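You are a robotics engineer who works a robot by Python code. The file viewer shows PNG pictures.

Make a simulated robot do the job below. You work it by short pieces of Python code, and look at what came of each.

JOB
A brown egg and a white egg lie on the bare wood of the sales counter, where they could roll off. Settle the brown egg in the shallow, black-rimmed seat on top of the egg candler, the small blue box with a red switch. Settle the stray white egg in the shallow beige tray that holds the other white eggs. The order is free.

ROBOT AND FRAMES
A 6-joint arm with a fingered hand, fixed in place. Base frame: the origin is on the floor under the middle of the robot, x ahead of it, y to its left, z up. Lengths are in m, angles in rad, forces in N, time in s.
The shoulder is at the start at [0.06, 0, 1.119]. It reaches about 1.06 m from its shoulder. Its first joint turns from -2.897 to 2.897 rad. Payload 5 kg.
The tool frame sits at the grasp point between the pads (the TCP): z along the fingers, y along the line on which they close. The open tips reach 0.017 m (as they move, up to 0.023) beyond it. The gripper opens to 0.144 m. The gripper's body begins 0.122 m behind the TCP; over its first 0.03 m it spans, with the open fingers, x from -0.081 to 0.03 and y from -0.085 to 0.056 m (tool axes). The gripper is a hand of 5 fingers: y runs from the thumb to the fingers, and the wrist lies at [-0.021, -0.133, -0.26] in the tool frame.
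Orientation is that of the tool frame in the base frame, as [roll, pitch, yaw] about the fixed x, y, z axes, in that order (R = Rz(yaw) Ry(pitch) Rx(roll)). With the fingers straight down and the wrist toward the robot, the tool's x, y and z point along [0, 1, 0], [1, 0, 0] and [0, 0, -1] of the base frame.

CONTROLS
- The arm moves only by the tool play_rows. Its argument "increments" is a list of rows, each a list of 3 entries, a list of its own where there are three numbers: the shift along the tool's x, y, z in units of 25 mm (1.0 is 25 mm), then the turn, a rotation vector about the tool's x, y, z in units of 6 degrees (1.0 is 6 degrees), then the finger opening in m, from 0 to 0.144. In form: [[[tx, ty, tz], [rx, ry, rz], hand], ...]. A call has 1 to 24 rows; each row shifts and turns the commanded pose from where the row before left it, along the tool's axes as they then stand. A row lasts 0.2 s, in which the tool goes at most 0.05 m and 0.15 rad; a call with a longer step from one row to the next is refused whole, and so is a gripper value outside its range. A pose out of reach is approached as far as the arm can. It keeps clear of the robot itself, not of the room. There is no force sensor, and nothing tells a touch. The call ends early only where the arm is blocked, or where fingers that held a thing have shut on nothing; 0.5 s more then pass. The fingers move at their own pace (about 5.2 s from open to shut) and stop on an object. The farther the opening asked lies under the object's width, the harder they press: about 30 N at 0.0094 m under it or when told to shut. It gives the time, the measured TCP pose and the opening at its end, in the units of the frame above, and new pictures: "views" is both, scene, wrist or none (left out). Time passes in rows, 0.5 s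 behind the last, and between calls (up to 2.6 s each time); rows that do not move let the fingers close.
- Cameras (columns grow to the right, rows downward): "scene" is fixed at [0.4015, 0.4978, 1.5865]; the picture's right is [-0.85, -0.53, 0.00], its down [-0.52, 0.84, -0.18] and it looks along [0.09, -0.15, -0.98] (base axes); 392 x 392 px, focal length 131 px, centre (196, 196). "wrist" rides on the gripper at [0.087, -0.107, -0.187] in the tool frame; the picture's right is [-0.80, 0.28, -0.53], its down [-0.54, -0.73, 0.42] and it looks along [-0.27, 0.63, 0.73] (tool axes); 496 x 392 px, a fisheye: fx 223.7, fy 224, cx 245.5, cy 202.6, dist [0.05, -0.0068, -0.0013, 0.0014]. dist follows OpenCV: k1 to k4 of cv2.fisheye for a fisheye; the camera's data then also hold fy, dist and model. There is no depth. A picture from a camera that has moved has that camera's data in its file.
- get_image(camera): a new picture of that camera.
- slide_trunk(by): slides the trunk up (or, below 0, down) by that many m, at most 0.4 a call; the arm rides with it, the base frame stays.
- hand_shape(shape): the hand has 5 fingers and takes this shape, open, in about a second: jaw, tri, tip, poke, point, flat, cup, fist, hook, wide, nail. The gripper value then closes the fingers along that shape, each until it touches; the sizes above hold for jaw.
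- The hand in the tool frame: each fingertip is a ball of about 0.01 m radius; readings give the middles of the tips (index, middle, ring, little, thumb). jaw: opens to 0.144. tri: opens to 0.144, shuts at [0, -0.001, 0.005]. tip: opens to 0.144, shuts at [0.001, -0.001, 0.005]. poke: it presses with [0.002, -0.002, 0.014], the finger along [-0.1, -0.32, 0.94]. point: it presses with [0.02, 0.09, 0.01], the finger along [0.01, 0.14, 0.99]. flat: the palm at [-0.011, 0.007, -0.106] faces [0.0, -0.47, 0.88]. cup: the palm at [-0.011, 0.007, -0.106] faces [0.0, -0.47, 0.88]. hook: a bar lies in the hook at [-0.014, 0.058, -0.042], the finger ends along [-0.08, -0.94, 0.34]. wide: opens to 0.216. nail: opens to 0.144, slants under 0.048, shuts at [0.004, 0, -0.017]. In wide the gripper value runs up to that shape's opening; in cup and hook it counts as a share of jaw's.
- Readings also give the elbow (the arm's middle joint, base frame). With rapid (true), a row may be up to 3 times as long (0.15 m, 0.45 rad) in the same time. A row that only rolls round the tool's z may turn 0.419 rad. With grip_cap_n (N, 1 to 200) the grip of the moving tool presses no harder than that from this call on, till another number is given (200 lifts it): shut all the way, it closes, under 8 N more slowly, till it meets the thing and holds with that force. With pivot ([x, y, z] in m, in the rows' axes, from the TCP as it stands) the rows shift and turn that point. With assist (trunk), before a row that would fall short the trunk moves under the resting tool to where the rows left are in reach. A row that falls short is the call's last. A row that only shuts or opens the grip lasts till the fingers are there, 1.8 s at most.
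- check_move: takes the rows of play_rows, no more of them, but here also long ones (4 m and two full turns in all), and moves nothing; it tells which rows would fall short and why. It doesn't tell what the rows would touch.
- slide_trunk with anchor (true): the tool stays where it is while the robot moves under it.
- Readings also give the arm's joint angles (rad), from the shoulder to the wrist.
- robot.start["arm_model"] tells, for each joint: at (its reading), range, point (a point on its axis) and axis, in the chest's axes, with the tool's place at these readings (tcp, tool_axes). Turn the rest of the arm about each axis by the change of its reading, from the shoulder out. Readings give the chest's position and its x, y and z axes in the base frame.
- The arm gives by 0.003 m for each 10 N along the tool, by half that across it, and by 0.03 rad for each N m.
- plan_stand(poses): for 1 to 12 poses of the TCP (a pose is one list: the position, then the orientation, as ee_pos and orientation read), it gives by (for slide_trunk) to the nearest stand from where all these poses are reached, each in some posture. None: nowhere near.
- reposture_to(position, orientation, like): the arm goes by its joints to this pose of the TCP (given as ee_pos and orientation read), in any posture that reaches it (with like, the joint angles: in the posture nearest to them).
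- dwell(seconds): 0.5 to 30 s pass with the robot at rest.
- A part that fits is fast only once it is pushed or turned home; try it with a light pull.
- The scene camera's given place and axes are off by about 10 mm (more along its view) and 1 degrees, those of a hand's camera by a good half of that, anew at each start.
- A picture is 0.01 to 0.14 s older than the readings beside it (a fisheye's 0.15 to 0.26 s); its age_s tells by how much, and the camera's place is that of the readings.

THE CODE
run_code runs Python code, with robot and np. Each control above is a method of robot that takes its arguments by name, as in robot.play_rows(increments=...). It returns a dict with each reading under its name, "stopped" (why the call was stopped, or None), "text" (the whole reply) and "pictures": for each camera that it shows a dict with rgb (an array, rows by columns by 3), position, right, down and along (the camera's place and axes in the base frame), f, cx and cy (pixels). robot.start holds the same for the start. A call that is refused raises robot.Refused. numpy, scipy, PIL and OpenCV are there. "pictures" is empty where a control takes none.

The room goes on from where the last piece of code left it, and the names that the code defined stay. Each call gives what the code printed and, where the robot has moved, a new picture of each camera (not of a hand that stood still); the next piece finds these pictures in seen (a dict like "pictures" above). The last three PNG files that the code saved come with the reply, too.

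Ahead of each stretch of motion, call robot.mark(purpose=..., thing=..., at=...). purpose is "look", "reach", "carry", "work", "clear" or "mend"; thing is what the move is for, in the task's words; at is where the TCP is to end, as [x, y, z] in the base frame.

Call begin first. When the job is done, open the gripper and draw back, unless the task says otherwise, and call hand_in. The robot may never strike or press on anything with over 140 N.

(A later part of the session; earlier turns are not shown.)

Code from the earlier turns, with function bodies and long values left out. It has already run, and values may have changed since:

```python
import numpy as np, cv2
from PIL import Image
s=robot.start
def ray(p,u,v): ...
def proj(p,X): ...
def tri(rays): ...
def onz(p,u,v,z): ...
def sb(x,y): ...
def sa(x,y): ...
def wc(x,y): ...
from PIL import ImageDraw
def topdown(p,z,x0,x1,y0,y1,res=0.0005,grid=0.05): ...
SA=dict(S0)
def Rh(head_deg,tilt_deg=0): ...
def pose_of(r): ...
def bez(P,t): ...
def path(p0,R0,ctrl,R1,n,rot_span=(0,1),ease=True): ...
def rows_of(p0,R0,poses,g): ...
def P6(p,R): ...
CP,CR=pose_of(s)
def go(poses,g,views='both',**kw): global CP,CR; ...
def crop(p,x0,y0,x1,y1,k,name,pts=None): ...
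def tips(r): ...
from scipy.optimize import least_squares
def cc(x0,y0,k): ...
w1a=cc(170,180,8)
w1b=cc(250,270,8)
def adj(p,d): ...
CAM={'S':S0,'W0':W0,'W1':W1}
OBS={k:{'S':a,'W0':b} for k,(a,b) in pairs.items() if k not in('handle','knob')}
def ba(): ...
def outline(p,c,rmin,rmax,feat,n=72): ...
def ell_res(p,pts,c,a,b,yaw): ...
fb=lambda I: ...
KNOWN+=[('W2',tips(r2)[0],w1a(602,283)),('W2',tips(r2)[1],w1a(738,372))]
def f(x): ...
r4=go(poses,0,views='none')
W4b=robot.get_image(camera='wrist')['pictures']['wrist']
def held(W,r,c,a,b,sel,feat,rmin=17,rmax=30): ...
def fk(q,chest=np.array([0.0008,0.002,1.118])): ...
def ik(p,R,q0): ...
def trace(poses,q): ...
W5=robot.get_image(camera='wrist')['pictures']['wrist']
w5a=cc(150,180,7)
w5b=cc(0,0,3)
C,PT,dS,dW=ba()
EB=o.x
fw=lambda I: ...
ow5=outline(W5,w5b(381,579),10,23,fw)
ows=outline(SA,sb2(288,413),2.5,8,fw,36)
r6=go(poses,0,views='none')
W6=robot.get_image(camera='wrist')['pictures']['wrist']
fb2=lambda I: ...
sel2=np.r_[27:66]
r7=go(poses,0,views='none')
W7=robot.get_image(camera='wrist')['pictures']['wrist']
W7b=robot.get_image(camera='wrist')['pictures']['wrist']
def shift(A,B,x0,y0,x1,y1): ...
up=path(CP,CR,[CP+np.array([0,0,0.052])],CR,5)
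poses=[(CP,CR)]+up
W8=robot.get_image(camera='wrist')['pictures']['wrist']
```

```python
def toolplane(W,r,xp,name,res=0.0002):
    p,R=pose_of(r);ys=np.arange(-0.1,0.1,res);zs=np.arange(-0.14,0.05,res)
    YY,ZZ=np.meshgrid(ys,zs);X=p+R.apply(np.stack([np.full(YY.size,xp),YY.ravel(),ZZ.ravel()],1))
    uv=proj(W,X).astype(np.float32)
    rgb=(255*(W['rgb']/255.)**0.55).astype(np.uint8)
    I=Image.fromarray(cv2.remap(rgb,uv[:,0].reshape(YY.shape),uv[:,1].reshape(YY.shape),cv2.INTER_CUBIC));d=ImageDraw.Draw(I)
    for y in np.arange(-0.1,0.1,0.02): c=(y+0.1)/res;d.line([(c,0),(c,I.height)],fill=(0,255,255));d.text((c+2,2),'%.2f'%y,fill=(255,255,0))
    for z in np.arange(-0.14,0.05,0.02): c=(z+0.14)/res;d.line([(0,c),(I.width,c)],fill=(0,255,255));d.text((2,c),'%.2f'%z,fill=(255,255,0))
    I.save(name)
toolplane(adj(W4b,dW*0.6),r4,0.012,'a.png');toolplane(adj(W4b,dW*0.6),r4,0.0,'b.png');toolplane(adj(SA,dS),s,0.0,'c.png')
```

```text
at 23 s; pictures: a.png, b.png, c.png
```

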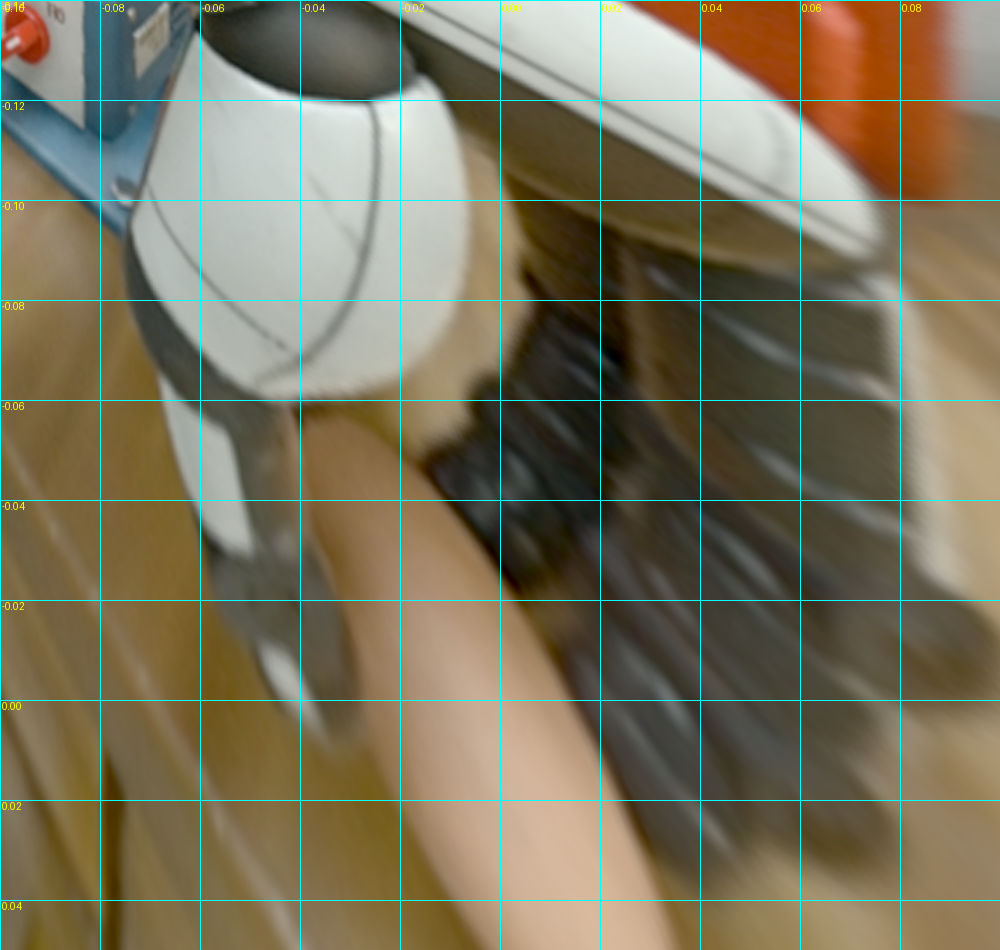

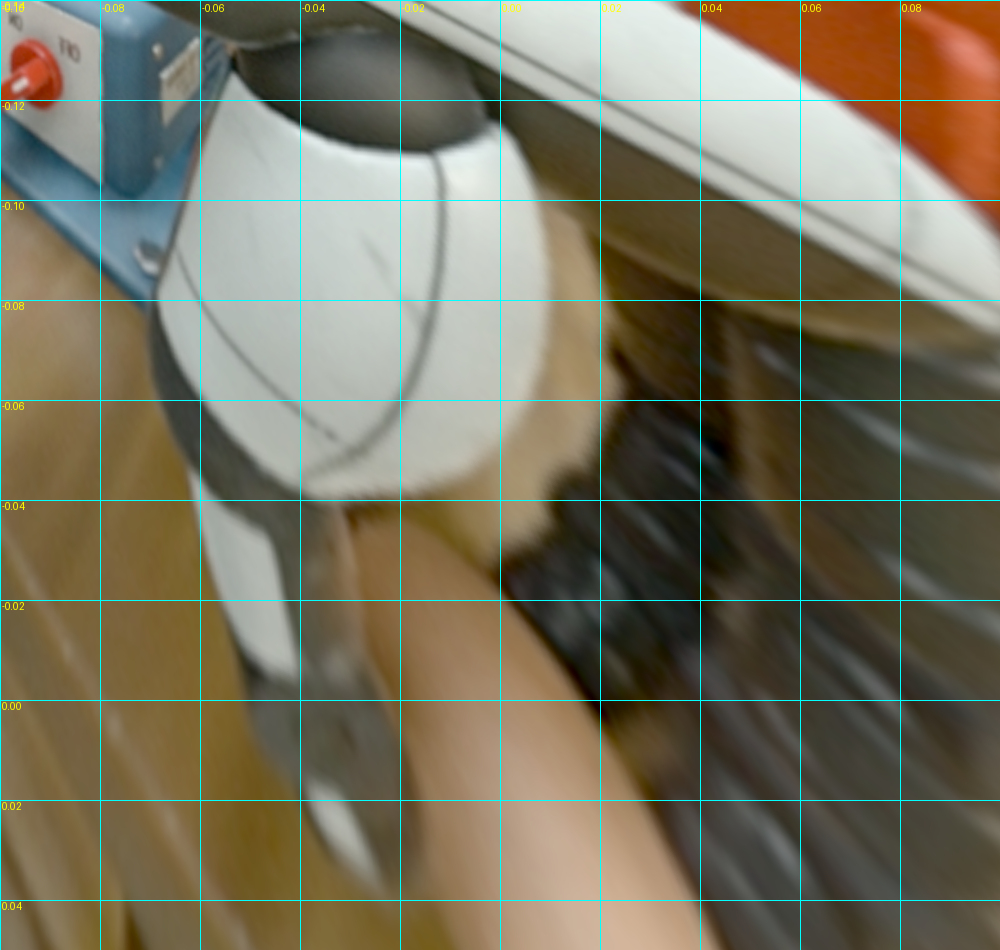

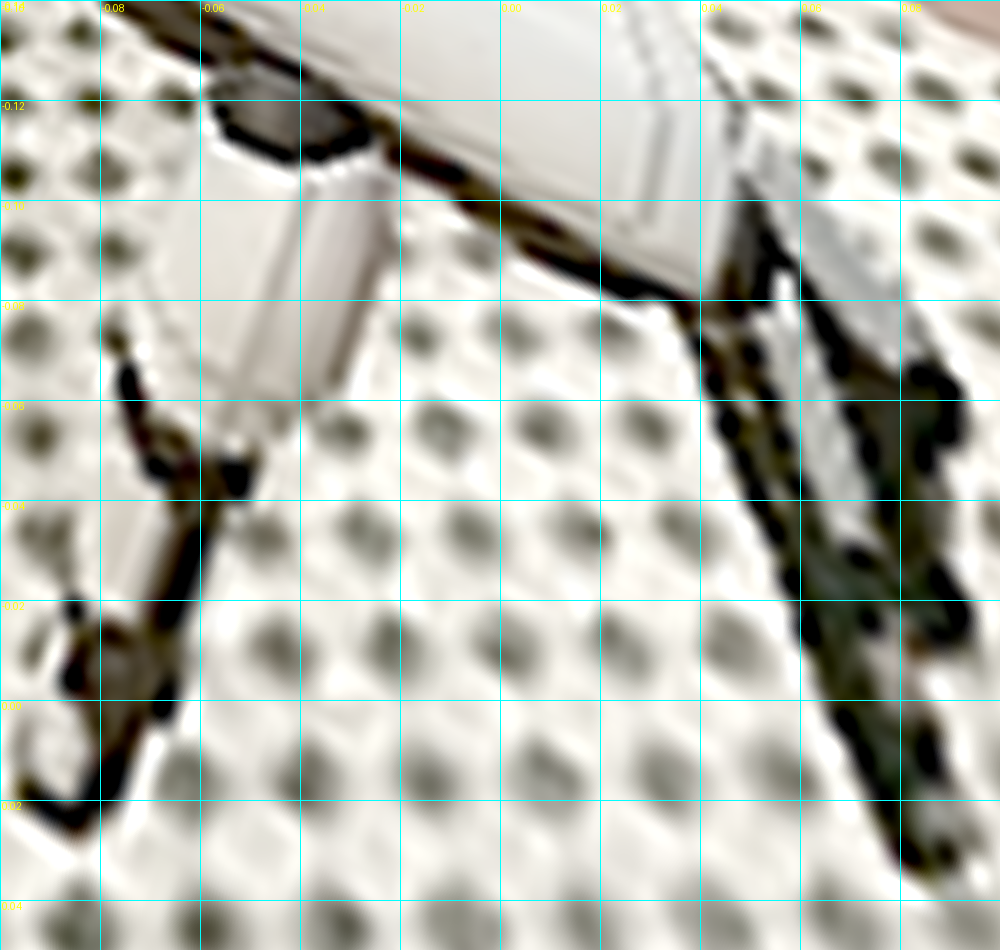

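```python
from scipy.optimize import minimize
TC=np.array([0.534,0.582]);TU=np.array([np.cos(np.radians(44)),np.sin(np.radians(44))]);TV=np.array([TU[1],-TU[0]])
EGGS=[np.r_[PT[k][:2],0.874] for k in ('e2','e4','e5','e1')];RIMZ=0.877;EZ=0.8745
def seg(a,b,ra,rb,n=6): return [np.r_[np.array(a)*(1-t)+np.array(b)*t,ra*(1-t)+rb*t] for t in np.linspace(0,1,n)]
def handpts(op):
    P=[]
    for x in (0.012,-0.0125):
        P+=seg((x,0.028+op,0.0055),(x,0.044+op*0.7,-0.011),0.009,0.0095)+seg((x,0.044+op*0.7,-0.011),(x,0.06,-0.04),0.0095,0.011)
    P+=seg((0,-0.032-op,0.005),(0,-0.042-op*0.8,-0.02),0.0105,0.012)+seg((0,-0.042-op*0.8,-0.02),(0,-0.05,-0.06),0.012,0.014)+seg((0,-0.05,-0.07),(0,-0.04,-0.11),0.024,0.026)
    return np.array(P)
dirs=np.random.RandomState(0).randn(300,3);dirs/=np.linalg.norm(dirs,axis=1)[:,None]
def sd_env(X):
    d={}
    for i,e in enumerate(EGGS):
        Q=X-e;Q=np.stack([Q[:,:2]@TU,Q[:,:2]@TV,Q[:,2]],1);rr=np.array([0.030,0.022,0.022])
        k0=np.linalg.norm(Q/rr,axis=1);k1=np.linalg.norm(Q/rr**2,axis=1);d['egg%d'%i]=k0*(k0-1)/k1
    u=(X[:,:2]-TC)@TU;v=(X[:,:2]-TC)@TV;h=np.maximum(X[:,2]-RIMZ+0.002,0)
    d['front']=np.hypot(u,h)-0.003;d['left']=np.hypot(v,h)-0.003
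    Q=X[:,:2]-PT['lens'][:2];q=np.stack([np.abs(Q@TU)-0.066,np.abs(Q@TV)-0.062,X[:,2]-0.956],1);d['candler']=np.linalg.norm(np.maximum(q,0),axis=1)-0.008
    return d
EOFF=np.array([0,-0.001,0.009])
def clear(u,v,head,tilt,op=0.004,detail=False):
    R=Rh(head,tilt);e=np.r_[TC+u*TU+v*TV,EZ];p=e-R.apply(EOFF);H=handpts(op)
    X=np.vstack([p+R.apply(H[:,:3]),e+R.apply(dirs*np.array([0.031,0.023,0.023]))]);rad=np.r_[H[:,3],np.zeros(len(dirs))]
    d={k:float((x-rad).min()) for k,x in sd_env(X).items()}
    return {k:round(x,4) for k,x in d.items()} if detail else min(d.values())
print(Rh(0,15).apply([0,0,1]))
for tilt in (-20,-10,0,10,20):
    row=[]
    for head in (-15,0,10,20,30,44,60,70,80,90,100,110):
        o=minimize(lambda x:-clear(x[0],x[1],head,tilt),[0.046,0.044],method='Nelder-Mead',options=dict(xatol=1e-4,fatol=1e-5));row.append('%d:%.1f(%.0f,%.0f)'%(head,-o.fun*1e3,*(o.x*1e3)))
    print(tilt,' '.join(row))
```

```text
[-0.2588  0.     -0.9659]
-20 -15:-3.2(61,50) 0:1.8(57,48) 10:0.1(55,49) 20:-2.9(58,29) 30:-4.1(56,53) 44:-1.8(58,43) 60:-1.9(56,51) 70:-1.9(53,52) 80:2.2(54,34) 90:3.8(51,37) 100:2.5(42,35) 110:2.3(35,29)
-10 -15:-2.4(61,44) 0:1.1(50,42) 10:1.1(47,46) 20:-1.2(48,49) 30:-2.7(49,23) 44:-1.1(52,43) 60:-1.9(49,50) 70:-0.1(49,33) 80:1.7(47,39) 90:3.5(44,44) 100:1.7(37,44) 110:-2.0(54,29)
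0 -15:-2.0(61,41) 0:0.7(46,38) 10:0.6(43,43) 20:-1.3(44,50) 30:-3.6(43,52) 44:-2.3(46,43) 60:-3.4(43,51) 70:-0.9(44,36) 80:1.2(43,43) 90:3.0(41,48) 100:1.4(34,49) 110:-2.4(25,45)
10 -15:-2.8(57,34) 0:-0.2(41,33) 10:-0.5(37,40) 20:-2.1(37,49) 30:-1.3(25,51) 44:-0.7(25,49) 60:-1.5(25,49) 70:-1.6(-8,60) 80:0.0(37,47) 90:0.0(43,52) 100:-0.8(34,54) 110:-2.7(9,58)
20 -15:-2.3(47,20) 0:-2.8(47,38) 10:-2.9(40,43) 20:-1.9(26,43) 30:-2.4(19,48) 44:-2.1(14,48) 60:-2.3(-2,54) 70:-2.5(5,53) 80:-1.5(28,52) 90:-3.6(40,55) 100:-10.6(52,41) 110:-10.6(44,47)
at 23 s; pictures: none, as the robot has not moved
```

```python
robot.mark(purpose='reach',thing='stray white egg',at=[0.355,0.693,0.877])
poses=path(CP,CR,[[0.39,0.62,1.06],[0.355,0.70,1.06],[0.356,0.694,0.945]],Rh(110),16,rot_span=(0,0.85))
H=handpts(0.017);eb=PT['lens']+[0,0,0.0217]
for p,R in poses:
    X=p+R.apply(H[:,:3]);print(p,round(float((sd_env(X)['candler']-H[:,3]).min()),3),round(float((np.linalg.norm(X-eb,axis=1)-H[:,3]-0.029).min()),3))
r9=go(poses,0.076,views='none')
W9=robot.get_image(camera='wrist')['pictures']['wrist']
crop(W9,170,180,320,330,8,'a.png',proj(adj(W9,dW),np.vstack([tips(r9),[PT['white']]])))
crop(W9,0,0,496,392,3,'b.png',proj(adj(W9,dW),np.array(list(PT.values()))))
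```

```text
[0.4246 0.5401 1.04  ] 0.061 0.035
[0.4219 0.5462 1.0415] 0.062 0.036
[0.4176 0.5563 1.0437] 0.064 0.037
[0.4117 0.5698 1.0463] 0.067 0.038
[0.4045 0.5865 1.0486] 0.069 0.04
[0.3961 0.6056 1.0498] 0.07 0.045
[0.3871 0.6263 1.0488] 0.069 0.052
[0.3778 0.6473 1.0437] 0.066 0.061
[0.3693 0.6664 1.033 ] 0.06 0.069
[0.3629 0.6806 1.0167] 0.052 0.075
[0.359  0.6889 0.998 ] 0.044 0.076
[0.357  0.6928 0.9803] 0.038 0.075
[0.3562 0.6941 0.9653] 0.034 0.074
[0.356  0.6943 0.9542] 0.031 0.074
[0.356  0.6941 0.9473] 0.029 0.074
[0.356 0.694 0.945] 0.028 0.073
t: 26.6
ee_pos: [0.3536, 0.6914, 0.9445]
orientation: [3.141, -0.004, -2.79]
finger_gap: 0.0748
shape: tri
fingertips: [[0.0112, 0.0484, 0.0061], [-0.0121, 0.0481, 0.005], [-0.0352, -0.0107, -0.0789], [-0.0523, -0.011, -0.088], [-0.0011, -0.0486, 0.0047]]
joint angles: [-1.011, 0.812, 0.0, 1.168, 0.419, 1.0, -1.559]
elbow: [0.21, 0.2402, 1.3335]
joints allow a turn about the tool's z of: [0.524, -0.524]
trunk travel left (down, up): [-0.528, 0.062]
chest position: [0.0014, 0.0026, 1.118]
chest axes: [[1.0, 0.0, -0.0006], [0.0, 1.0, -0.0024], [0.0006, 0.0024, 1.0]]
stopped None err [-0.0024 -0.0026 -0.0005] [-0.0337  0.2292 -0.1447]
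at 27 s; pictures: scene, wrist, a.png, b.png
```

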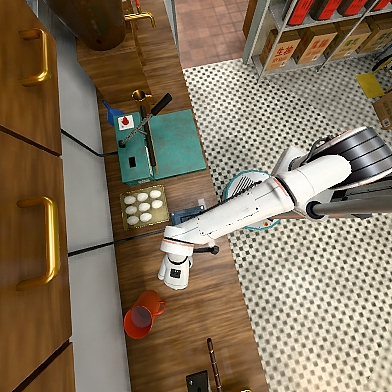

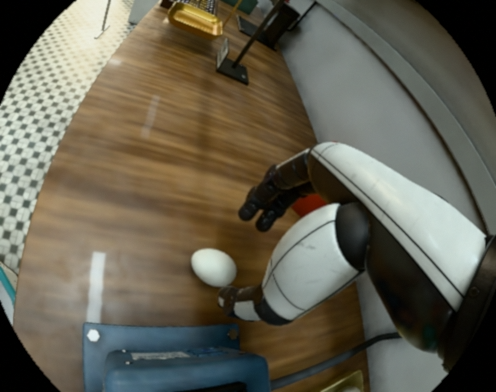

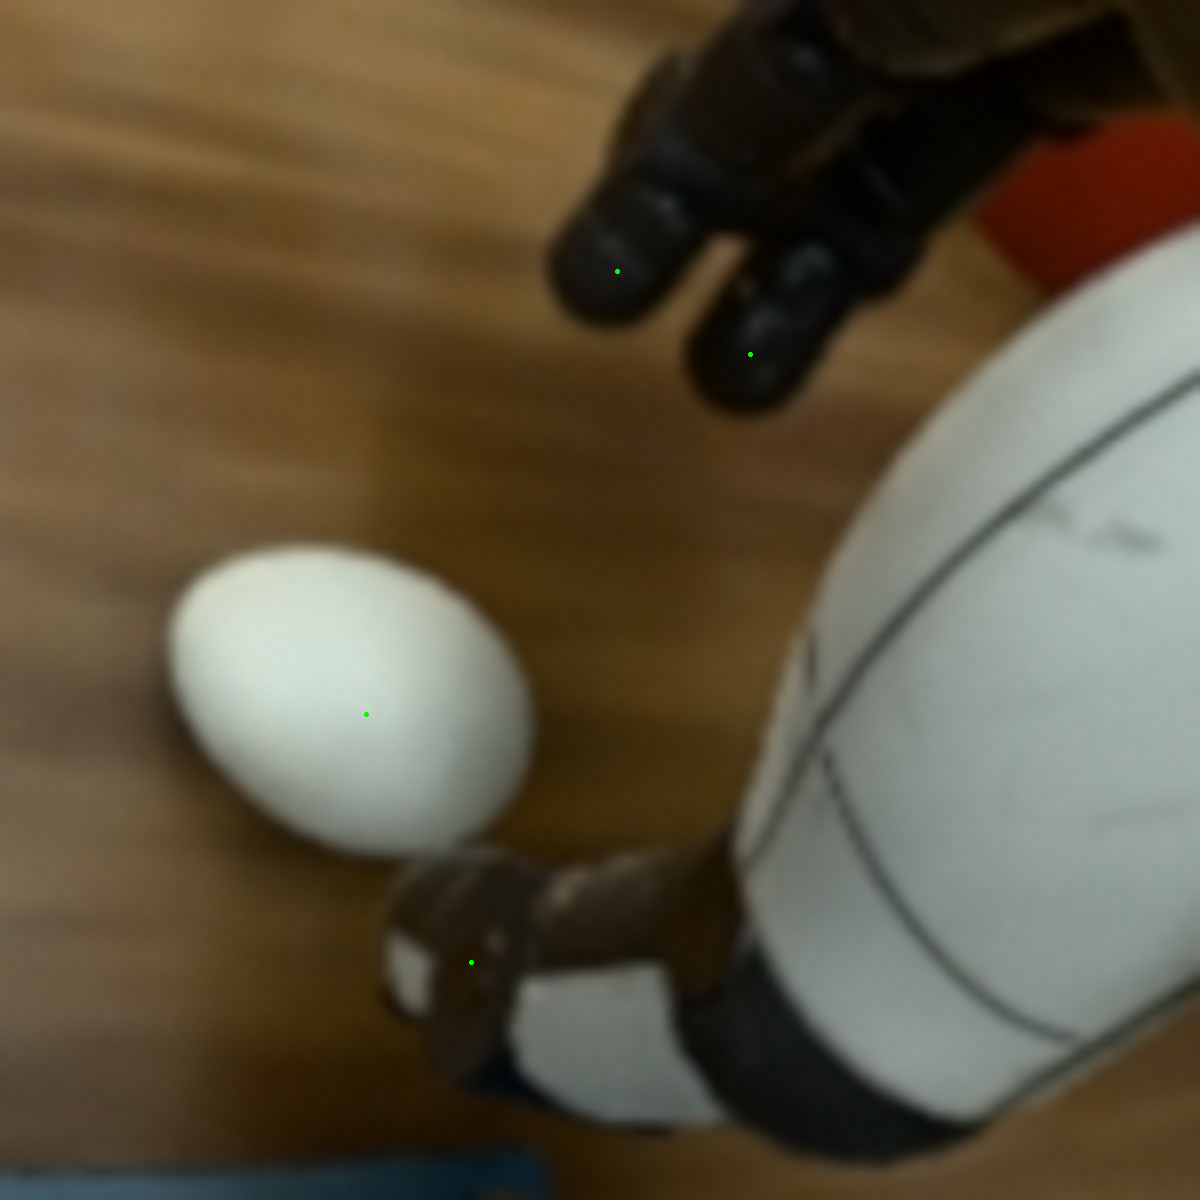

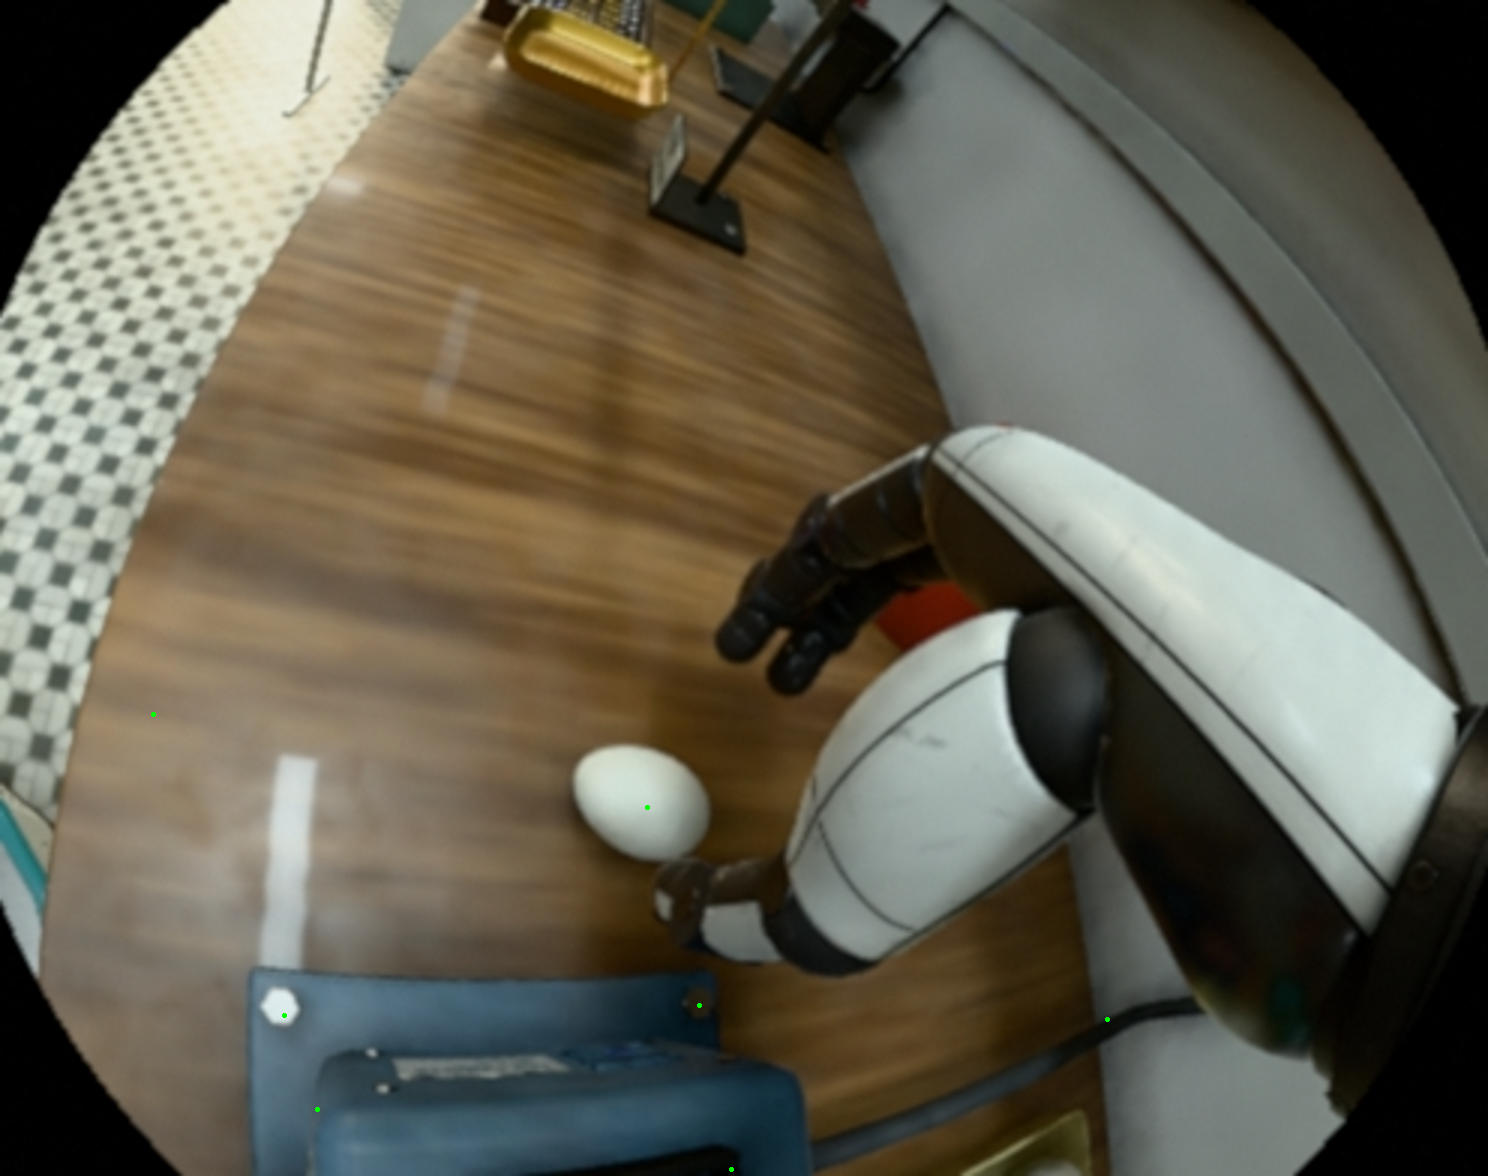

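```python
CAM['W9']=W9;CAM['W8']=W8;CAM['W6']=W6
OBS['white']['W9']=w1a(352,700);OBS['screw3']['W9']=w5b(281,1006);OBS['screw4']['W9']=w5b(699,1002)
OBS['rFL']['W8']=w5a(340,347);OBS['rNL']['W8']=w5a(211,652);OBS['rFR']['W8']=w5a(682,533);OBS['screw2']['W8']=w5a(439,1107);OBS['screw4']['W8']=w5a(160,256)
OBS['rFL']['W6']=w5a(445,258);OBS['rNL']['W6']=w5a(300,608);OBS['screw2']['W6']=w5a(528,1130);OBS['screw4']['W6']=w5a(207,186)
KNOWN+=[('W9',tips(r9)[0],w1a(608,268)),('W9',tips(r9)[1],w1a(745,355))]
def ba(show=None):
    names=list(OBS);X0=np.array([tri([ray(CAM[c],*uv) for c,uv in OBS[n].items()])[0] for n in names]);ws=[c for c in CAM if c[0]=='W'];k=12+3*len(ws)
    def cams(x,noise=1): return {c:adj(p,x[:6] if c[0]=='S' else x[6:12]+noise*np.r_[x[12+3*ws.index(c):15+3*ws.index(c)],0,0,0]) for c,p in CAM.items()}
    def f(x):
        C=cams(x);C0=cams(x,0);res=[x[:3]/np.array([.01,.01,.015]),x[3:6]/np.radians(0.8),x[6:9]/0.005,x[9:12]/np.radians(0.5),x[12:k]/0.001]
        for n,X in zip(names,x[k:].reshape(-1,3)):
            for c,uv in OBS[n].items(): res.append((proj(C[c],X)[0]-uv)/(0.3 if c[0]=='S' else 0.45))
        for c,X,uv in KNOWN: res.append((proj(C0[c],X)[0]-uv)/1.0)
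        return np.concatenate(res)
    o=least_squares(f,np.r_[np.zeros(k),X0.ravel()]);C=cams(o.x)
    sd=np.sqrt(np.diag(np.linalg.inv(o.jac.T@o.jac)))
    print('cost',o.cost,'S',o.x[:3],np.degrees(o.x[3:6]),'W',o.x[6:9],np.degrees(o.x[9:12]),sd[6:9])
    PT=dict(zip(names,o.x[k:].reshape(-1,3)))
    for i,n in enumerate(names):
        if show is None or n in show: print(n,PT[n],'sd',sd[k+3*i:k+3+3*i],[round(float(np.linalg.norm(proj(C[c],PT[n])[0]-uv)),1) for c,uv in OBS[n].items()])
    return C,PT,o.x[:6],o.x[6:12]
C,PT,dS,dW=ba()
ow9=outline(W9,w1a(352,700),14,28,fw)
o=least_squares(lambda x:np.r_[ell_res(C['W5'],ow5,x[:3],*x[3:]),ell_res(C['W9'],ow9,x[:3],*x[3:]),0.5*ell_res(C['S'],ows,x[:3],*x[3:])]*1e3,[0.35,0.686,0.877,0.029,0.021,0.3],loss='soft_l1',f_scale=0.4);print('white',o.x,np.degrees(o.x[5]),o.cost);EW=o.x
o=least_squares(f,[0.2,0.555,0.877,0.029,0.021,0],loss='soft_l1',f_scale=0.4);print('brown',o.x,np.degrees(o.x[5]),o.cost);EB=o.x
```

```text
cost 27.083792851070925 S [-0.0033  0.0043  0.0073] [ 0.1307 -0.3334  0.4973] W [ 0.0027 -0.0004  0.0026] [ 0.2393 -0.3855  0.1573] [0.0009 0.0012 0.0015]
e1 [0.6715 0.5011 0.8783] sd [0.0024 0.0015 0.0026] [0.2, 0.2, 0.3]
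e2 [0.6329 0.5409 0.877 ] sd [0.0024 0.0021 0.0036] [0.1, 0.1]
e3 [0.7211 0.5509 0.8808] sd [0.0027 0.0018 0.0027] [0.2, 0.0, 0.2]
e4 [0.6825 0.5908 0.8792] sd [0.0025 0.0018 0.0026] [0.4, 0.3, 0.5]
e5 [0.6436 0.6302 0.8759] sd [0.0025 0.0025 0.0036] [0.1, 0.1]
e6 [0.7693 0.5982 0.8828] sd [0.0033 0.0025 0.0037] [0.1, 0.2]
e7 [0.7301 0.6377 0.8825] sd [0.003  0.0026 0.0036] [0.0, 0.0]
e8 [0.6914 0.6775 0.8821] sd [0.0029 0.0027 0.0036] [0.1, 0.1]
plateFL [0.5142 0.2277 0.8773] sd [0.0019 0.0012 0.0051] [0.2, 0.2]
plateFR [ 0.78   -0.0405  0.8945] sd [0.0062 0.0045 0.0075] [0.1, 0.1]
screw1 [0.5321 0.545  0.8636] sd [0.0019 0.002  0.0036] [0.0, 0.0]
screw2 [0.4172 0.4293 0.8648] sd [0.0013 0.0008 0.0024] [0.2, 0.5, 0.1, 0.1, 0.3, 0.3]
blackwin [0.8411 0.4225 0.948 ] sd [0.0036 0.002  0.0035] [0.1, 0.1]
lens [0.4248 0.5376 0.959 ] sd [0.0015 0.0009 0.0021] [0.2, 0.1, 0.2]
rFR [0.4742 0.533  0.9682] sd [0.0017 0.0009 0.0021] [0.4, 0.6, 0.2]
rNR [0.4296 0.488  0.9688] sd [0.0019 0.001  0.0022] [0.0, 0.0]
rNL [0.3757 0.543  0.9662] sd [0.0011 0.0008 0.002 ] [0.1, 0.4, 0.3, 0.3, 0.3]
rFL [0.4189 0.5875 0.9681] sd [0.0014 0.001  0.0021] [0.2, 0.6, 0.1, 0.5, 0.1]
label [0.758  0.476  0.8921] sd [0.0034 0.0015 0.0027] [0.0, 0.3, 0.3]
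brown [0.2047 0.5591 0.8699] sd [0.0012 0.0015 0.003 ] [0.4, 0.1, 0.2]
pl1 [0.3462 0.517  0.8696] sd [0.0044 0.0015 0.0048] [0.3, 0.2]
pl2 [0.347  0.5162 0.9498] sd [0.0011 0.0008 0.0018] [0.2, 0.1, 0.2]
pl3 [0.4046 0.4597 0.948 ] sd [0.0013 0.0008 0.0019] [0.3, 0.2, 0.1]
screw3 [0.3156 0.531  0.8636] sd [0.0009 0.0009 0.0022] [0.3, 0.2, 0.2, 0.3]
screw4 [0.4302 0.6462 0.8663] sd [0.0021 0.0017 0.0045] [0.1, 0.7, 0.3, 0.6, 0.3]
white [0.3544 0.6935 0.8647] sd [0.0014 0.0028 0.0058] [0.2, 0.5, 0.4]
cablefoot [0.7232 0.8316 0.8543] sd [0.0043 0.0034 0.005 ] [0.5, 0.7]
white [0.3541 0.6916 0.8692 0.0309 0.0226 0.369 ] 21.141932463671914 13.027352566547231
brown [ 0.2052  0.5594  0.8701  0.0281  0.0216 -0.0668] -3.8256572558683017 9.039073360273823
at 27 s; pictures: none, as the robot has not moved
```

```python
poses=path(CP,CR,[[0.3578,0.6945,0.91],[0.3578,0.6945,0.878]],Rh(111),7)
poses+=[poses[-1]]*2
r10=go(poses,list(np.linspace(0.074,0.062,7))+[0,0],views='none',grip_cap_n=6)
W10=robot.get_image(camera='wrist')['pictures']['wrist']
ob=held(W10,r10,w1a(560,600),EW[3],EW[4],sel2,fw,17,33)
crop(W10,170,180,320,330,8,'a.png',np.vstack([ob,proj(adj(W10,dW),tips(r10))]))
```

```text
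t: 30.5
ee_pos: [0.3554, 0.6921, 0.8782]
orientation: [-3.14, -0.003, -2.775]
finger_gap: 0.0361
shape: tri
fingertips: [[0.0123, 0.0268, 0.0065], [-0.0126, 0.0266, 0.0051], [-0.0345, -0.0089, -0.0878], [-0.0512, -0.0095, -0.0953], [0.0006, -0.032, 0.0045]]
joint angles: [-1.007, 0.902, 0.0, 1.182, 0.506, 0.92, -1.646]
elbow: [0.2224, 0.2564, 1.3082]
joints allow a turn about the tool's z of: [0.524, -0.524]
trunk travel left (down, up): [-0.528, 0.062]
chest position: [0.0015, 0.0026, 1.118]
chest axes: [[1.0, 0.0, -0.0007], [0.0, 1.0, -0.0023], [0.0007, 0.0023, 1.0]]
stopped None err [-0.0024 -0.0024  0.0002] [ 0.0913  0.1719 -0.0043]
[0.0003 0.0026 0.0127] 5.596970387652131 1.8823424384257588
at 30 s; pictures: scene, wrist, a.png
```

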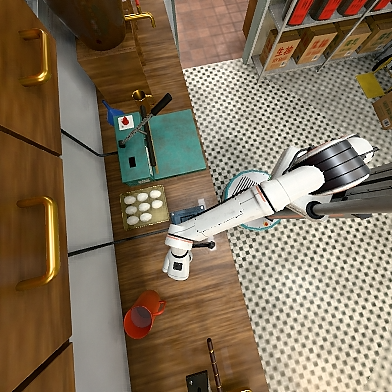

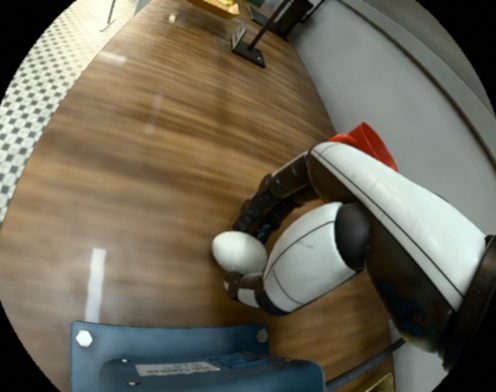

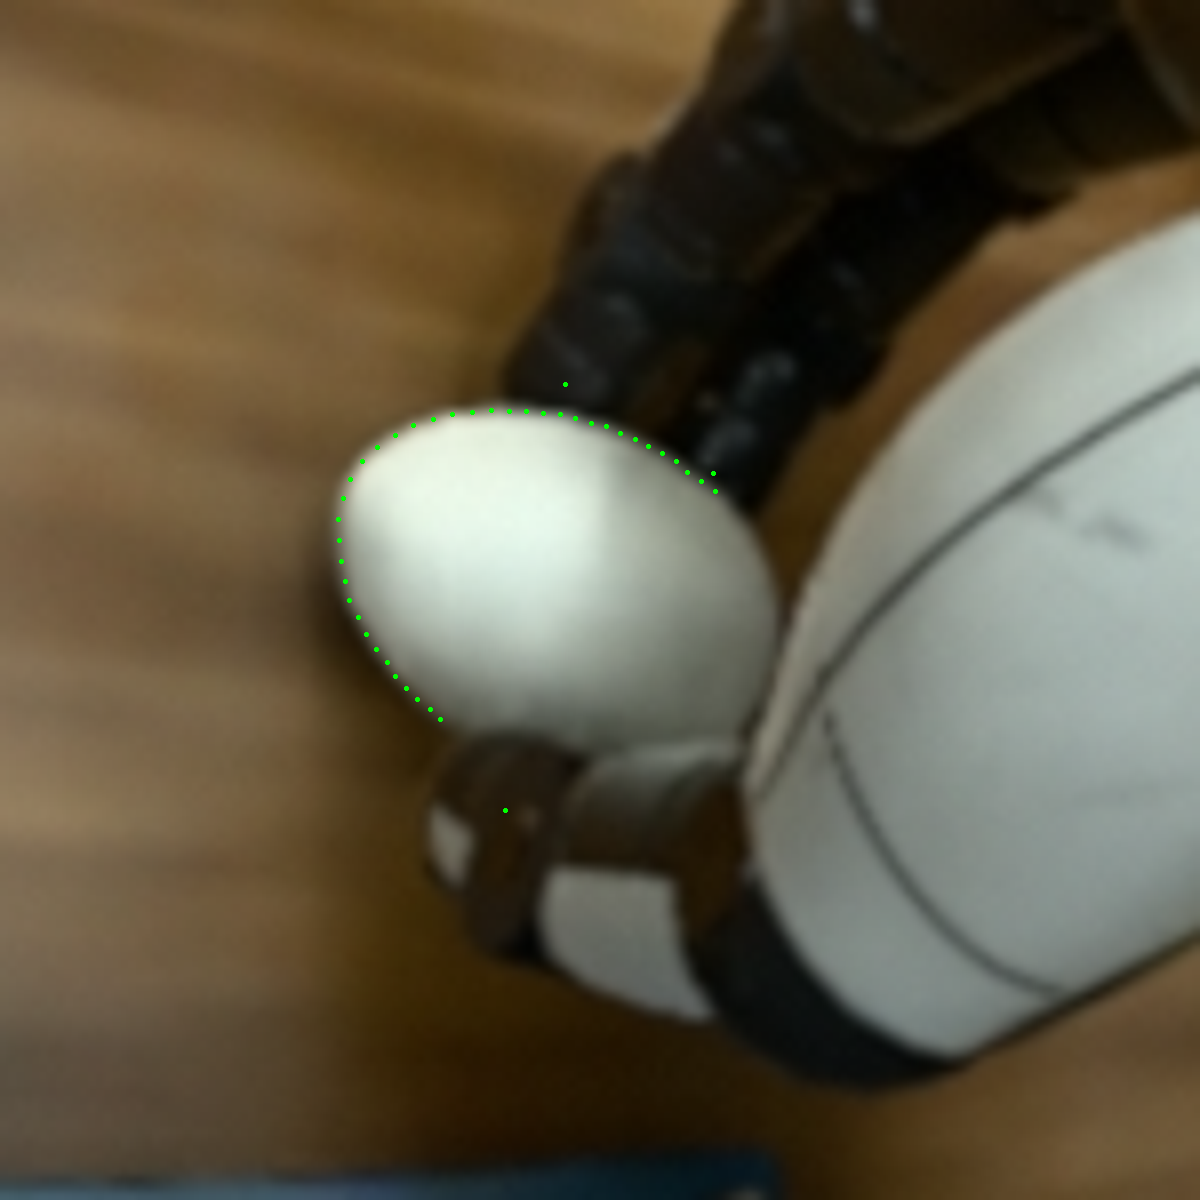

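```python
EGGS=[np.r_[PT[k][:2],0.878] for k in ('e2','e4','e5','e1')];RIMZ=0.881;EZ=0.878;TC=np.array([0.531,0.581])
Rt=Rh(90,-8);e=np.r_[TC+0.044*TU+0.045*TV,EZ];pt=e-Rt.apply(EOFF);print(pt)
poses=path(CP,CR,[[0.357,0.70,0.99],[0.42,0.725,1.0],[0.56,0.65,1.01],[pt[0]+0.002,pt[1]+0.002,0.99],[pt[0]+0.002,pt[1]+0.002,0.948]],Rt,20,rot_span=(0.25,0.9))
H=handpts(0.0);H=np.vstack([H,[[0,0,0.009,0.031],[-0.05,0.02,-0.07,0.035],[0.087,-0.107,-0.187,0.04],[-0.02,-0.06,-0.15,0.06]]])
for p,R in poses:
    X=p+R.apply(H[:,:3]);d=sd_env(X);print(p,round(float((d['candler']-H[:,3]).min()),3),round(float((np.linalg.norm(X-eb,axis=1)-H[:,3]-0.029).min()),3),round(float((d['egg2']-H[:,3]).min()),3))
print(robot.check_move(increments=rows_of(CP,CR,poses+[(pt,Rt)],0))['text'])
```

```text
[0.5939 0.5789 0.8871]
[0.3578 0.6946 0.8802] 0.014 0.034 0.197
[0.3579 0.695  0.8869] 0.02 0.037 0.201
[0.3586 0.6958 0.8978] 0.021 0.043 0.207
[0.3607 0.697  0.9125] 0.026 0.052 0.214
[0.3658 0.6986 0.9303] 0.033 0.064 0.222
[0.3762 0.6999 0.9492] 0.032 0.073 0.222
[0.3934 0.6993 0.9663] 0.027 0.075 0.211
[0.416  0.6954 0.9792] 0.023 0.076 0.195
[0.4414 0.6881 0.9877] 0.026 0.074 0.175
[0.4675 0.6779 0.9927] 0.03 0.074 0.153
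[0.4931 0.6655 0.995 ] 0.039 0.077 0.131
[0.5171 0.6515 0.9951] 0.046 0.084 0.111
[0.5389 0.6368 0.9931] 0.051 0.09 0.092
[0.5578 0.622  0.9892] 0.053 0.096 0.077
[0.5733 0.6079 0.9834] 0.053 0.103 0.064
[0.5849 0.5957 0.9756] 0.052 0.109 0.054
[0.5921 0.5868 0.9661] 0.052 0.114 0.045
[0.5952 0.5822 0.9568] 0.052 0.117 0.038
[0.5959 0.581  0.9502] 0.052 0.119 0.033
[0.5959 0.5809 0.948 ] 0.052 0.118 0.032
every row is in reach
fingertips at the last pose, as now bent (base frame): [[0.58, 0.605, 0.884], [0.604, 0.605, 0.885], [0.627, 0.556, 0.971], [0.643, 0.555, 0.979], [0.592, 0.546, 0.878]]
at 30 s; pictures: scene, wrist
```

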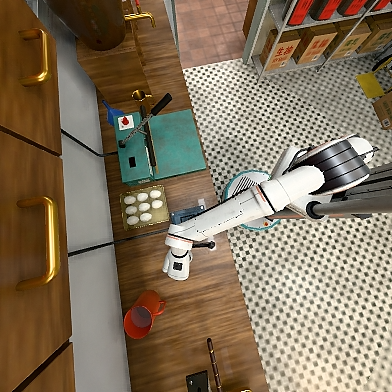

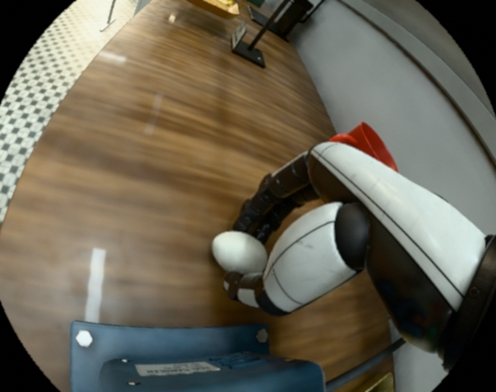

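```python
robot.mark(purpose='carry',thing='stray white egg',at=[float(x) for x in pt])
poses=path(CP,CR,[[0.354,0.705,1.01],[0.41,0.73,1.02],[0.56,0.65,1.015],[pt[0]+0.002,pt[1]+0.002,0.99],[pt[0]+0.002,pt[1]+0.002,0.955]],Rt,20,rot_span=(0.25,0.9))
r11=go(poses,0,views='none')
W11=robot.get_image(camera='wrist')['pictures']['wrist']
ob=held(W11,r11,w1a(560,600),EW[3],EW[4],sel2,fw,17,33)
crop(W11,150,180,320,350,7,'a.png',proj(adj(W11,dW),np.array(EGGS+[np.r_[TC,RIMZ]])))
crop(W11,0,0,496,392,3,'b.png',proj(adj(W11,dW),np.array(list(PT.values()))))
```

```text
t: 35.0
ee_pos: [0.593, 0.5788, 0.9549]
orientation: [3.004, -0.007, -3.137]
finger_gap: 0.0355
shape: tri
fingertips: [[0.0123, 0.0268, 0.0065], [-0.0126, 0.0266, 0.0051], [-0.0352, -0.0067, -0.0925], [-0.0526, -0.0082, -0.1003], [0.0006, -0.032, 0.0045]]
joint angles: [-0.635, 0.873, 0.0, 1.091, 0.588, 1.004, -1.682]
elbow: [0.297, 0.1748, 1.315]
joints allow a turn about the tool's z of: [0.524, -0.524]
trunk travel left (down, up): [-0.528, 0.062]
chest position: [0.0016, 0.0024, 1.1193]
chest axes: [[1.0, 0.0, -0.0014], [0.0, 1.0, -0.0019], [0.0014, 0.0019, 1.0]]
stopped None err [-0.0029 -0.0021 -0.0001] [ 0.1174  0.4336 -0.2052]
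[-0.0018  0.004   0.0139] 5.3243323773321505 4.542854504395834
at 35 s; pictures: scene, wrist, a.png, b.png
```

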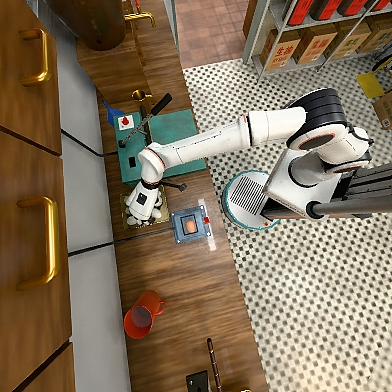

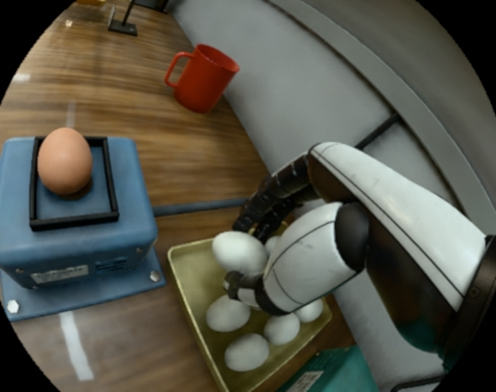

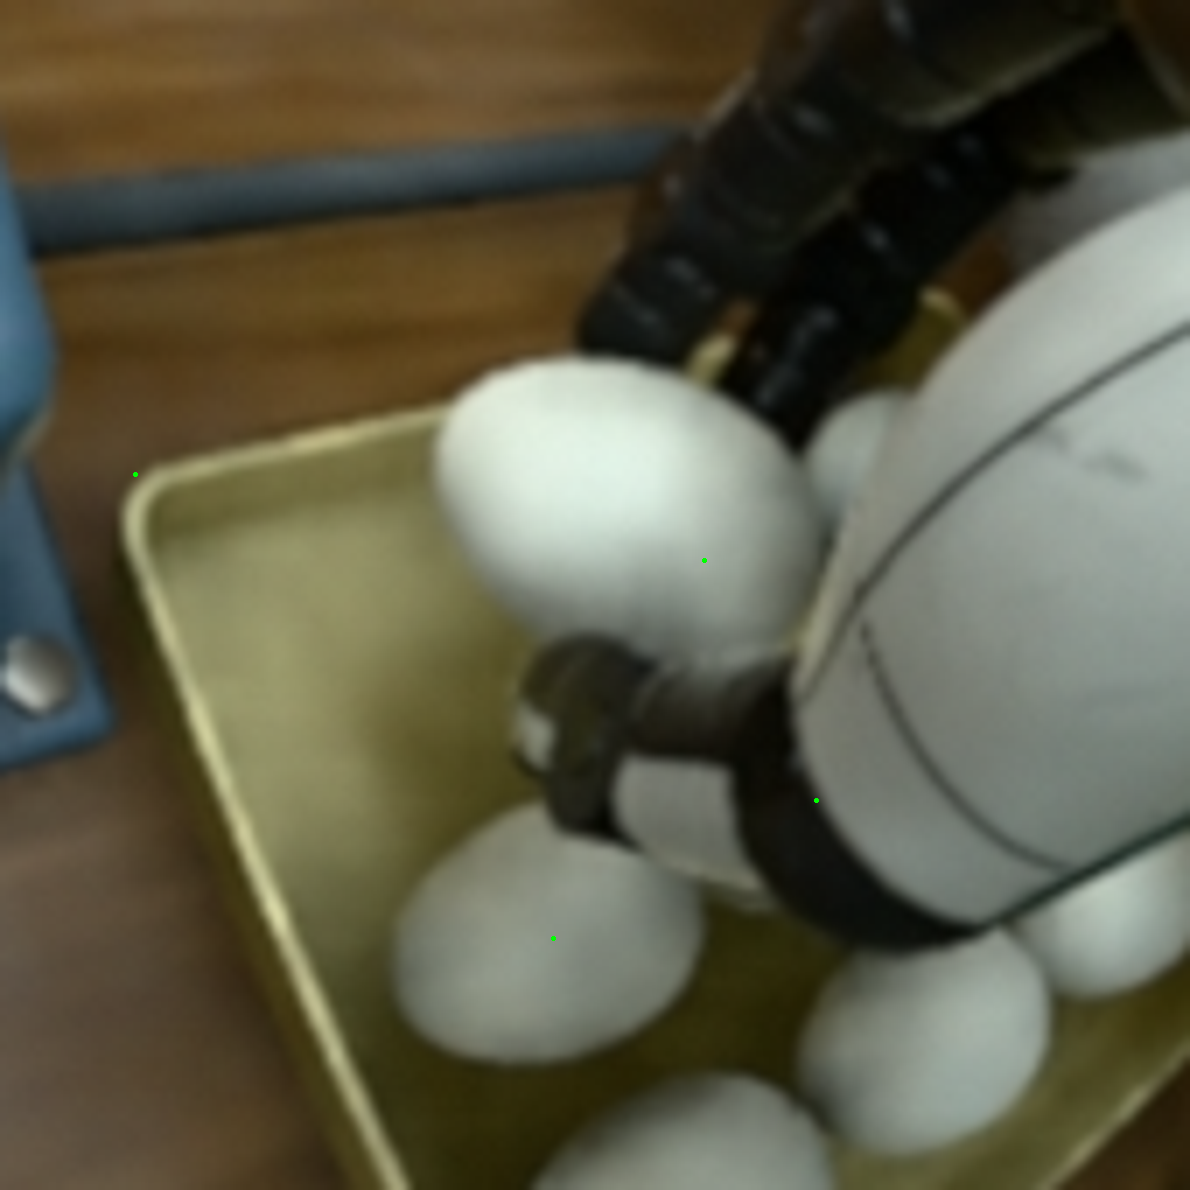

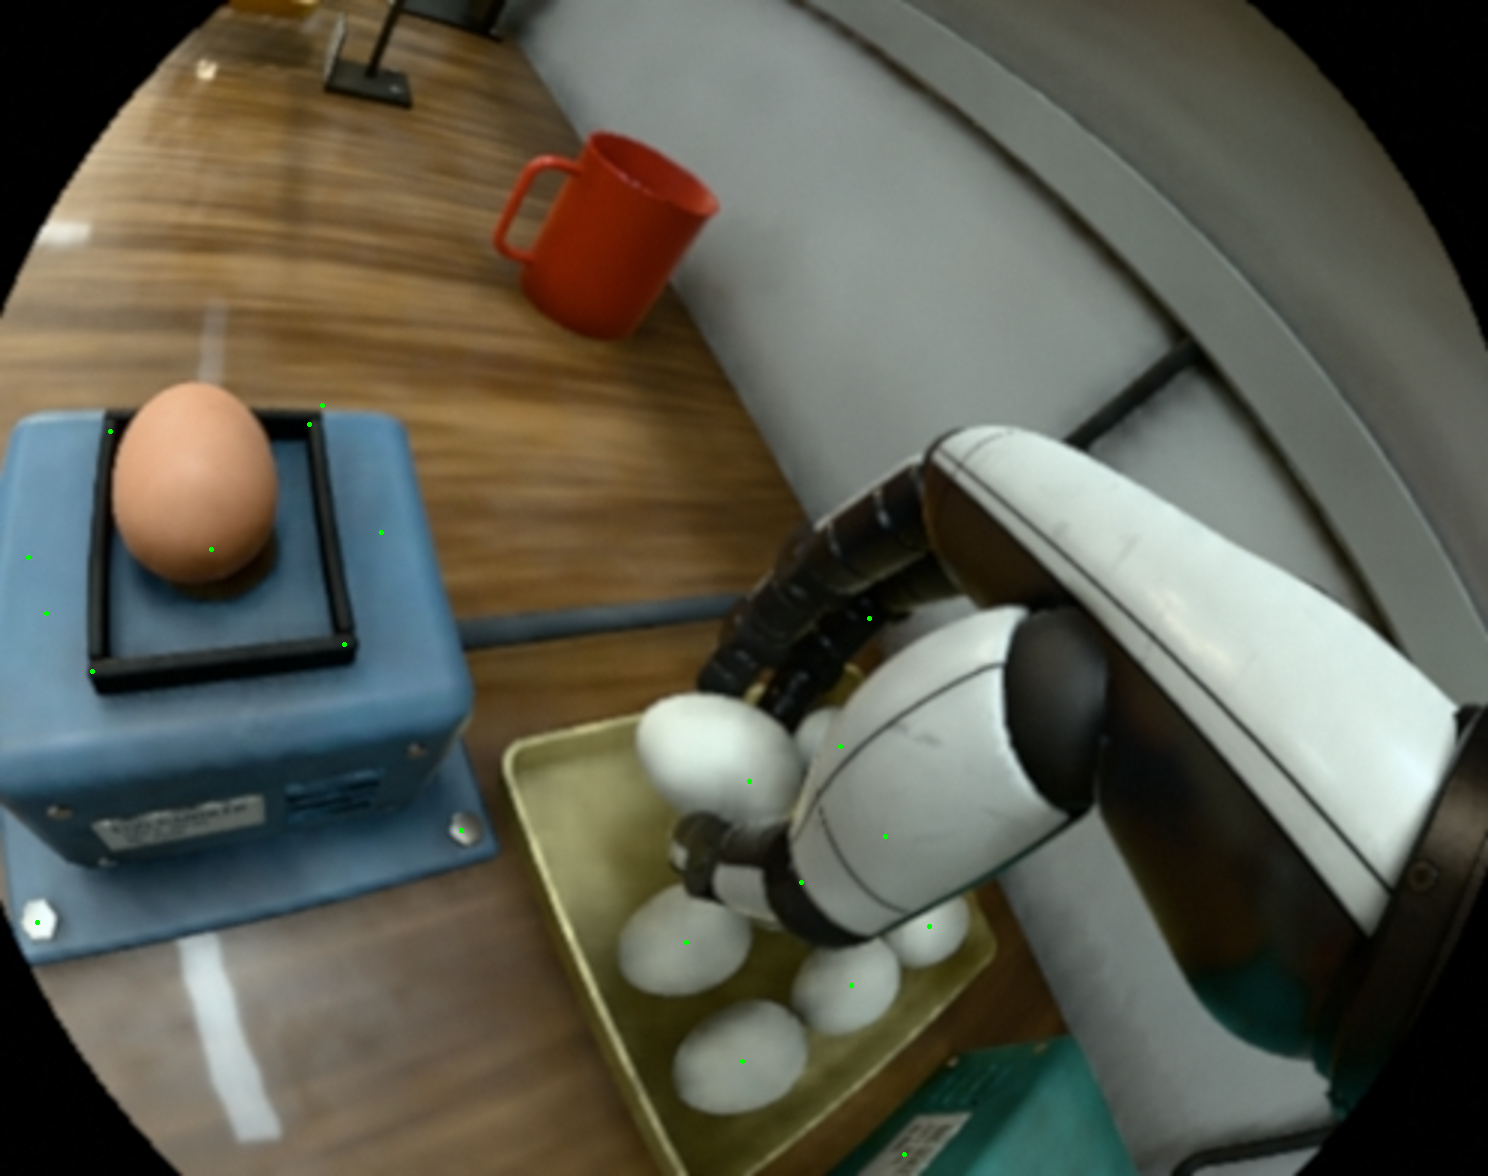

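```python
CAM['W11']=W11
OBS['e2']['W11']=w5a(548,930);OBS['e1']['W11']=w5b(741,1057);OBS['e3']['W11']=w5a(925,1035);OBS['screw1']['W11']=w5a(37,674);OBS['screw2']['W11']=w5b(39,919)
OBS['rFR']['W11']=w5b(347,643);OBS['rNR']['W11']=w5b(97,667);OBS['rFL']['W11']=w5b(315,415)
C,PT,dS,dW=ba(show=('e1','e2','e3','e4','e5','lens','screw1','screw2','white'))
front={'W11':[w5a(145,580),w5a(200,735),w5a(275,912),w5a(335,1050),w5a(393,1175)],'W8':[w5a(760,497),w5a(830,533)],'W1':[w1b(925,770),w1b(965,875)],'W0':[wc(60,376),wc(120,371),wc(180,365)]}
left={'W11':[w5a(200,467),w5a(315,441),w5a(420,416)],'W8':[w5a(622,295),w5a(607,343),w5a(716,20)],'S':[sb(368,491),sb(445,471),sb(262,517)]}
def pl(x,uv,cam,which):
    X=onz(C[cam],*uv,x[2])[:2]-x[:2];U=np.array([np.cos(x[3]),np.sin(x[3])]);V=np.array([U[1],-U[0]]);return X@(U if which=='f' else V)
def ft(x): return np.array([pl(x,uv,c,'f') for c in front for uv in front[c]]+[pl(x,uv,c,'l') for c in left for uv in left[c]])*1e3
o=least_squares(ft,[0.531,0.581,0.88,0.77],loss='soft_l1');print('tray',o.x,np.degrees(o.x[3]),np.round(o.fun,1));TR=o.x
fg=lambda I:I[...,2]
oe1=outline(W11,w5b(741,1057),14,26,fg);oe2=outline(W11,w5a(548,930),14,26,fg)[np.r_[0:50,69:72]]
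for k,oe in (('e1',oe1),('e2',oe2)):
    o=least_squares(lambda x:ell_res(C['W11'],oe,np.r_[x[:2],PT[k][2]],*x[2:])*1e3,[*PT[k][:2],0.029,0.021,0.7],loss='soft_l1',f_scale=0.4);print(k,o.x,np.degrees(o.x[4]))
o=least_squares(lambda x:np.r_[ell_res(C['W5'],ow5,x[:3],*x[3:]),ell_res(C['W9'],ow9,x[:3],*x[3:]),0.5*ell_res(C['S'],ows,x[:3],*x[3:])]*1e3,[0.35,0.686,0.877,0.029,0.021,0.3],loss='soft_l1',f_scale=0.4);print('white',o.x);EW=o.x
for W,r in ((W10,r10),(W11,r11)): ob=held(W,r,w1a(560,600),EW[3],EW[4],np.r_[27:66,0:3],fw,17,33);print(ob[:39].mean(0))
topdown(C['W11'],TR[2],0.51,0.71,0.48,0.68,res=0.0002,grid=0.01).save('a.png')
crop(W11,170,180,320,330,8,'b.png',np.vstack([ob,proj(adj(W11,dW),tips(r11))]))
```

```text
cost 38.288348533484616 S [-0.0047  0.0046  0.0074] [ 0.1404 -0.1712  0.4296] W [ 0.0024 -0.0006  0.0015] [ 0.2328 -0.3518  0.0539] [0.0008 0.001  0.0012]
e1 [0.6697 0.5009 0.8798] sd [0.0017 0.0012 0.0022] [0.2, 0.3, 0.4, 0.1]
e2 [0.6316 0.5408 0.8775] sd [0.0018 0.0016 0.0032] [0.0, 0.2, 0.1]
e3 [0.7182 0.5499 0.8819] sd [0.002  0.0014 0.0023] [0.2, 0.5, 0.7, 0.7]
e4 [0.6809 0.5903 0.8808] sd [0.0019 0.0016 0.0022] [0.4, 0.3, 0.6]
e5 [0.6423 0.6298 0.8765] sd [0.002  0.0023 0.0033] [0.1, 0.1]
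screw1 [0.5325 0.5456 0.8629] sd [0.0011 0.0015 0.0031] [0.3, 0.5, 0.3]
screw2 [0.4169 0.4289 0.8659] sd [0.0009 0.0007 0.0017] [0.2, 0.6, 0.1, 0.2, 0.3, 0.4, 0.1]
lens [0.4244 0.5375 0.9598] sd [0.0012 0.0008 0.0018] [0.2, 0.1, 0.2]
white [0.3537 0.6927 0.8665] sd [0.0012 0.0027 0.0055] [0.2, 0.5, 0.4]
tray [0.5282 0.5771 0.8777 0.783 ] 44.860614795179785 [ 0.  -0.2  0.7  1.   1.3 -0.3  0.4 -0.7  1.7 -0.9 -2.1 -0.9 -0.2 -0.6
 -1.  -0.1  0.3 -0.2  0.4  1.2  0.2]
e1 [0.6706 0.501  0.031  0.0218 0.7029] 40.272325408629285
e2 [0.6327 0.5403 0.0305 0.022  0.7172] 41.09285602494522
white [0.3534 0.6908 0.8711 0.0308 0.0225 0.3702]
[0.0014 0.0004 0.0092] 4.624163353149977 2.1519670716745196
[229.2776 243.1687]
[-0.0008  0.0018  0.0104] 3.8471918570812718 4.75199160299475
[229.4701 243.0442]
at 35 s; pictures: a.png, b.png
```

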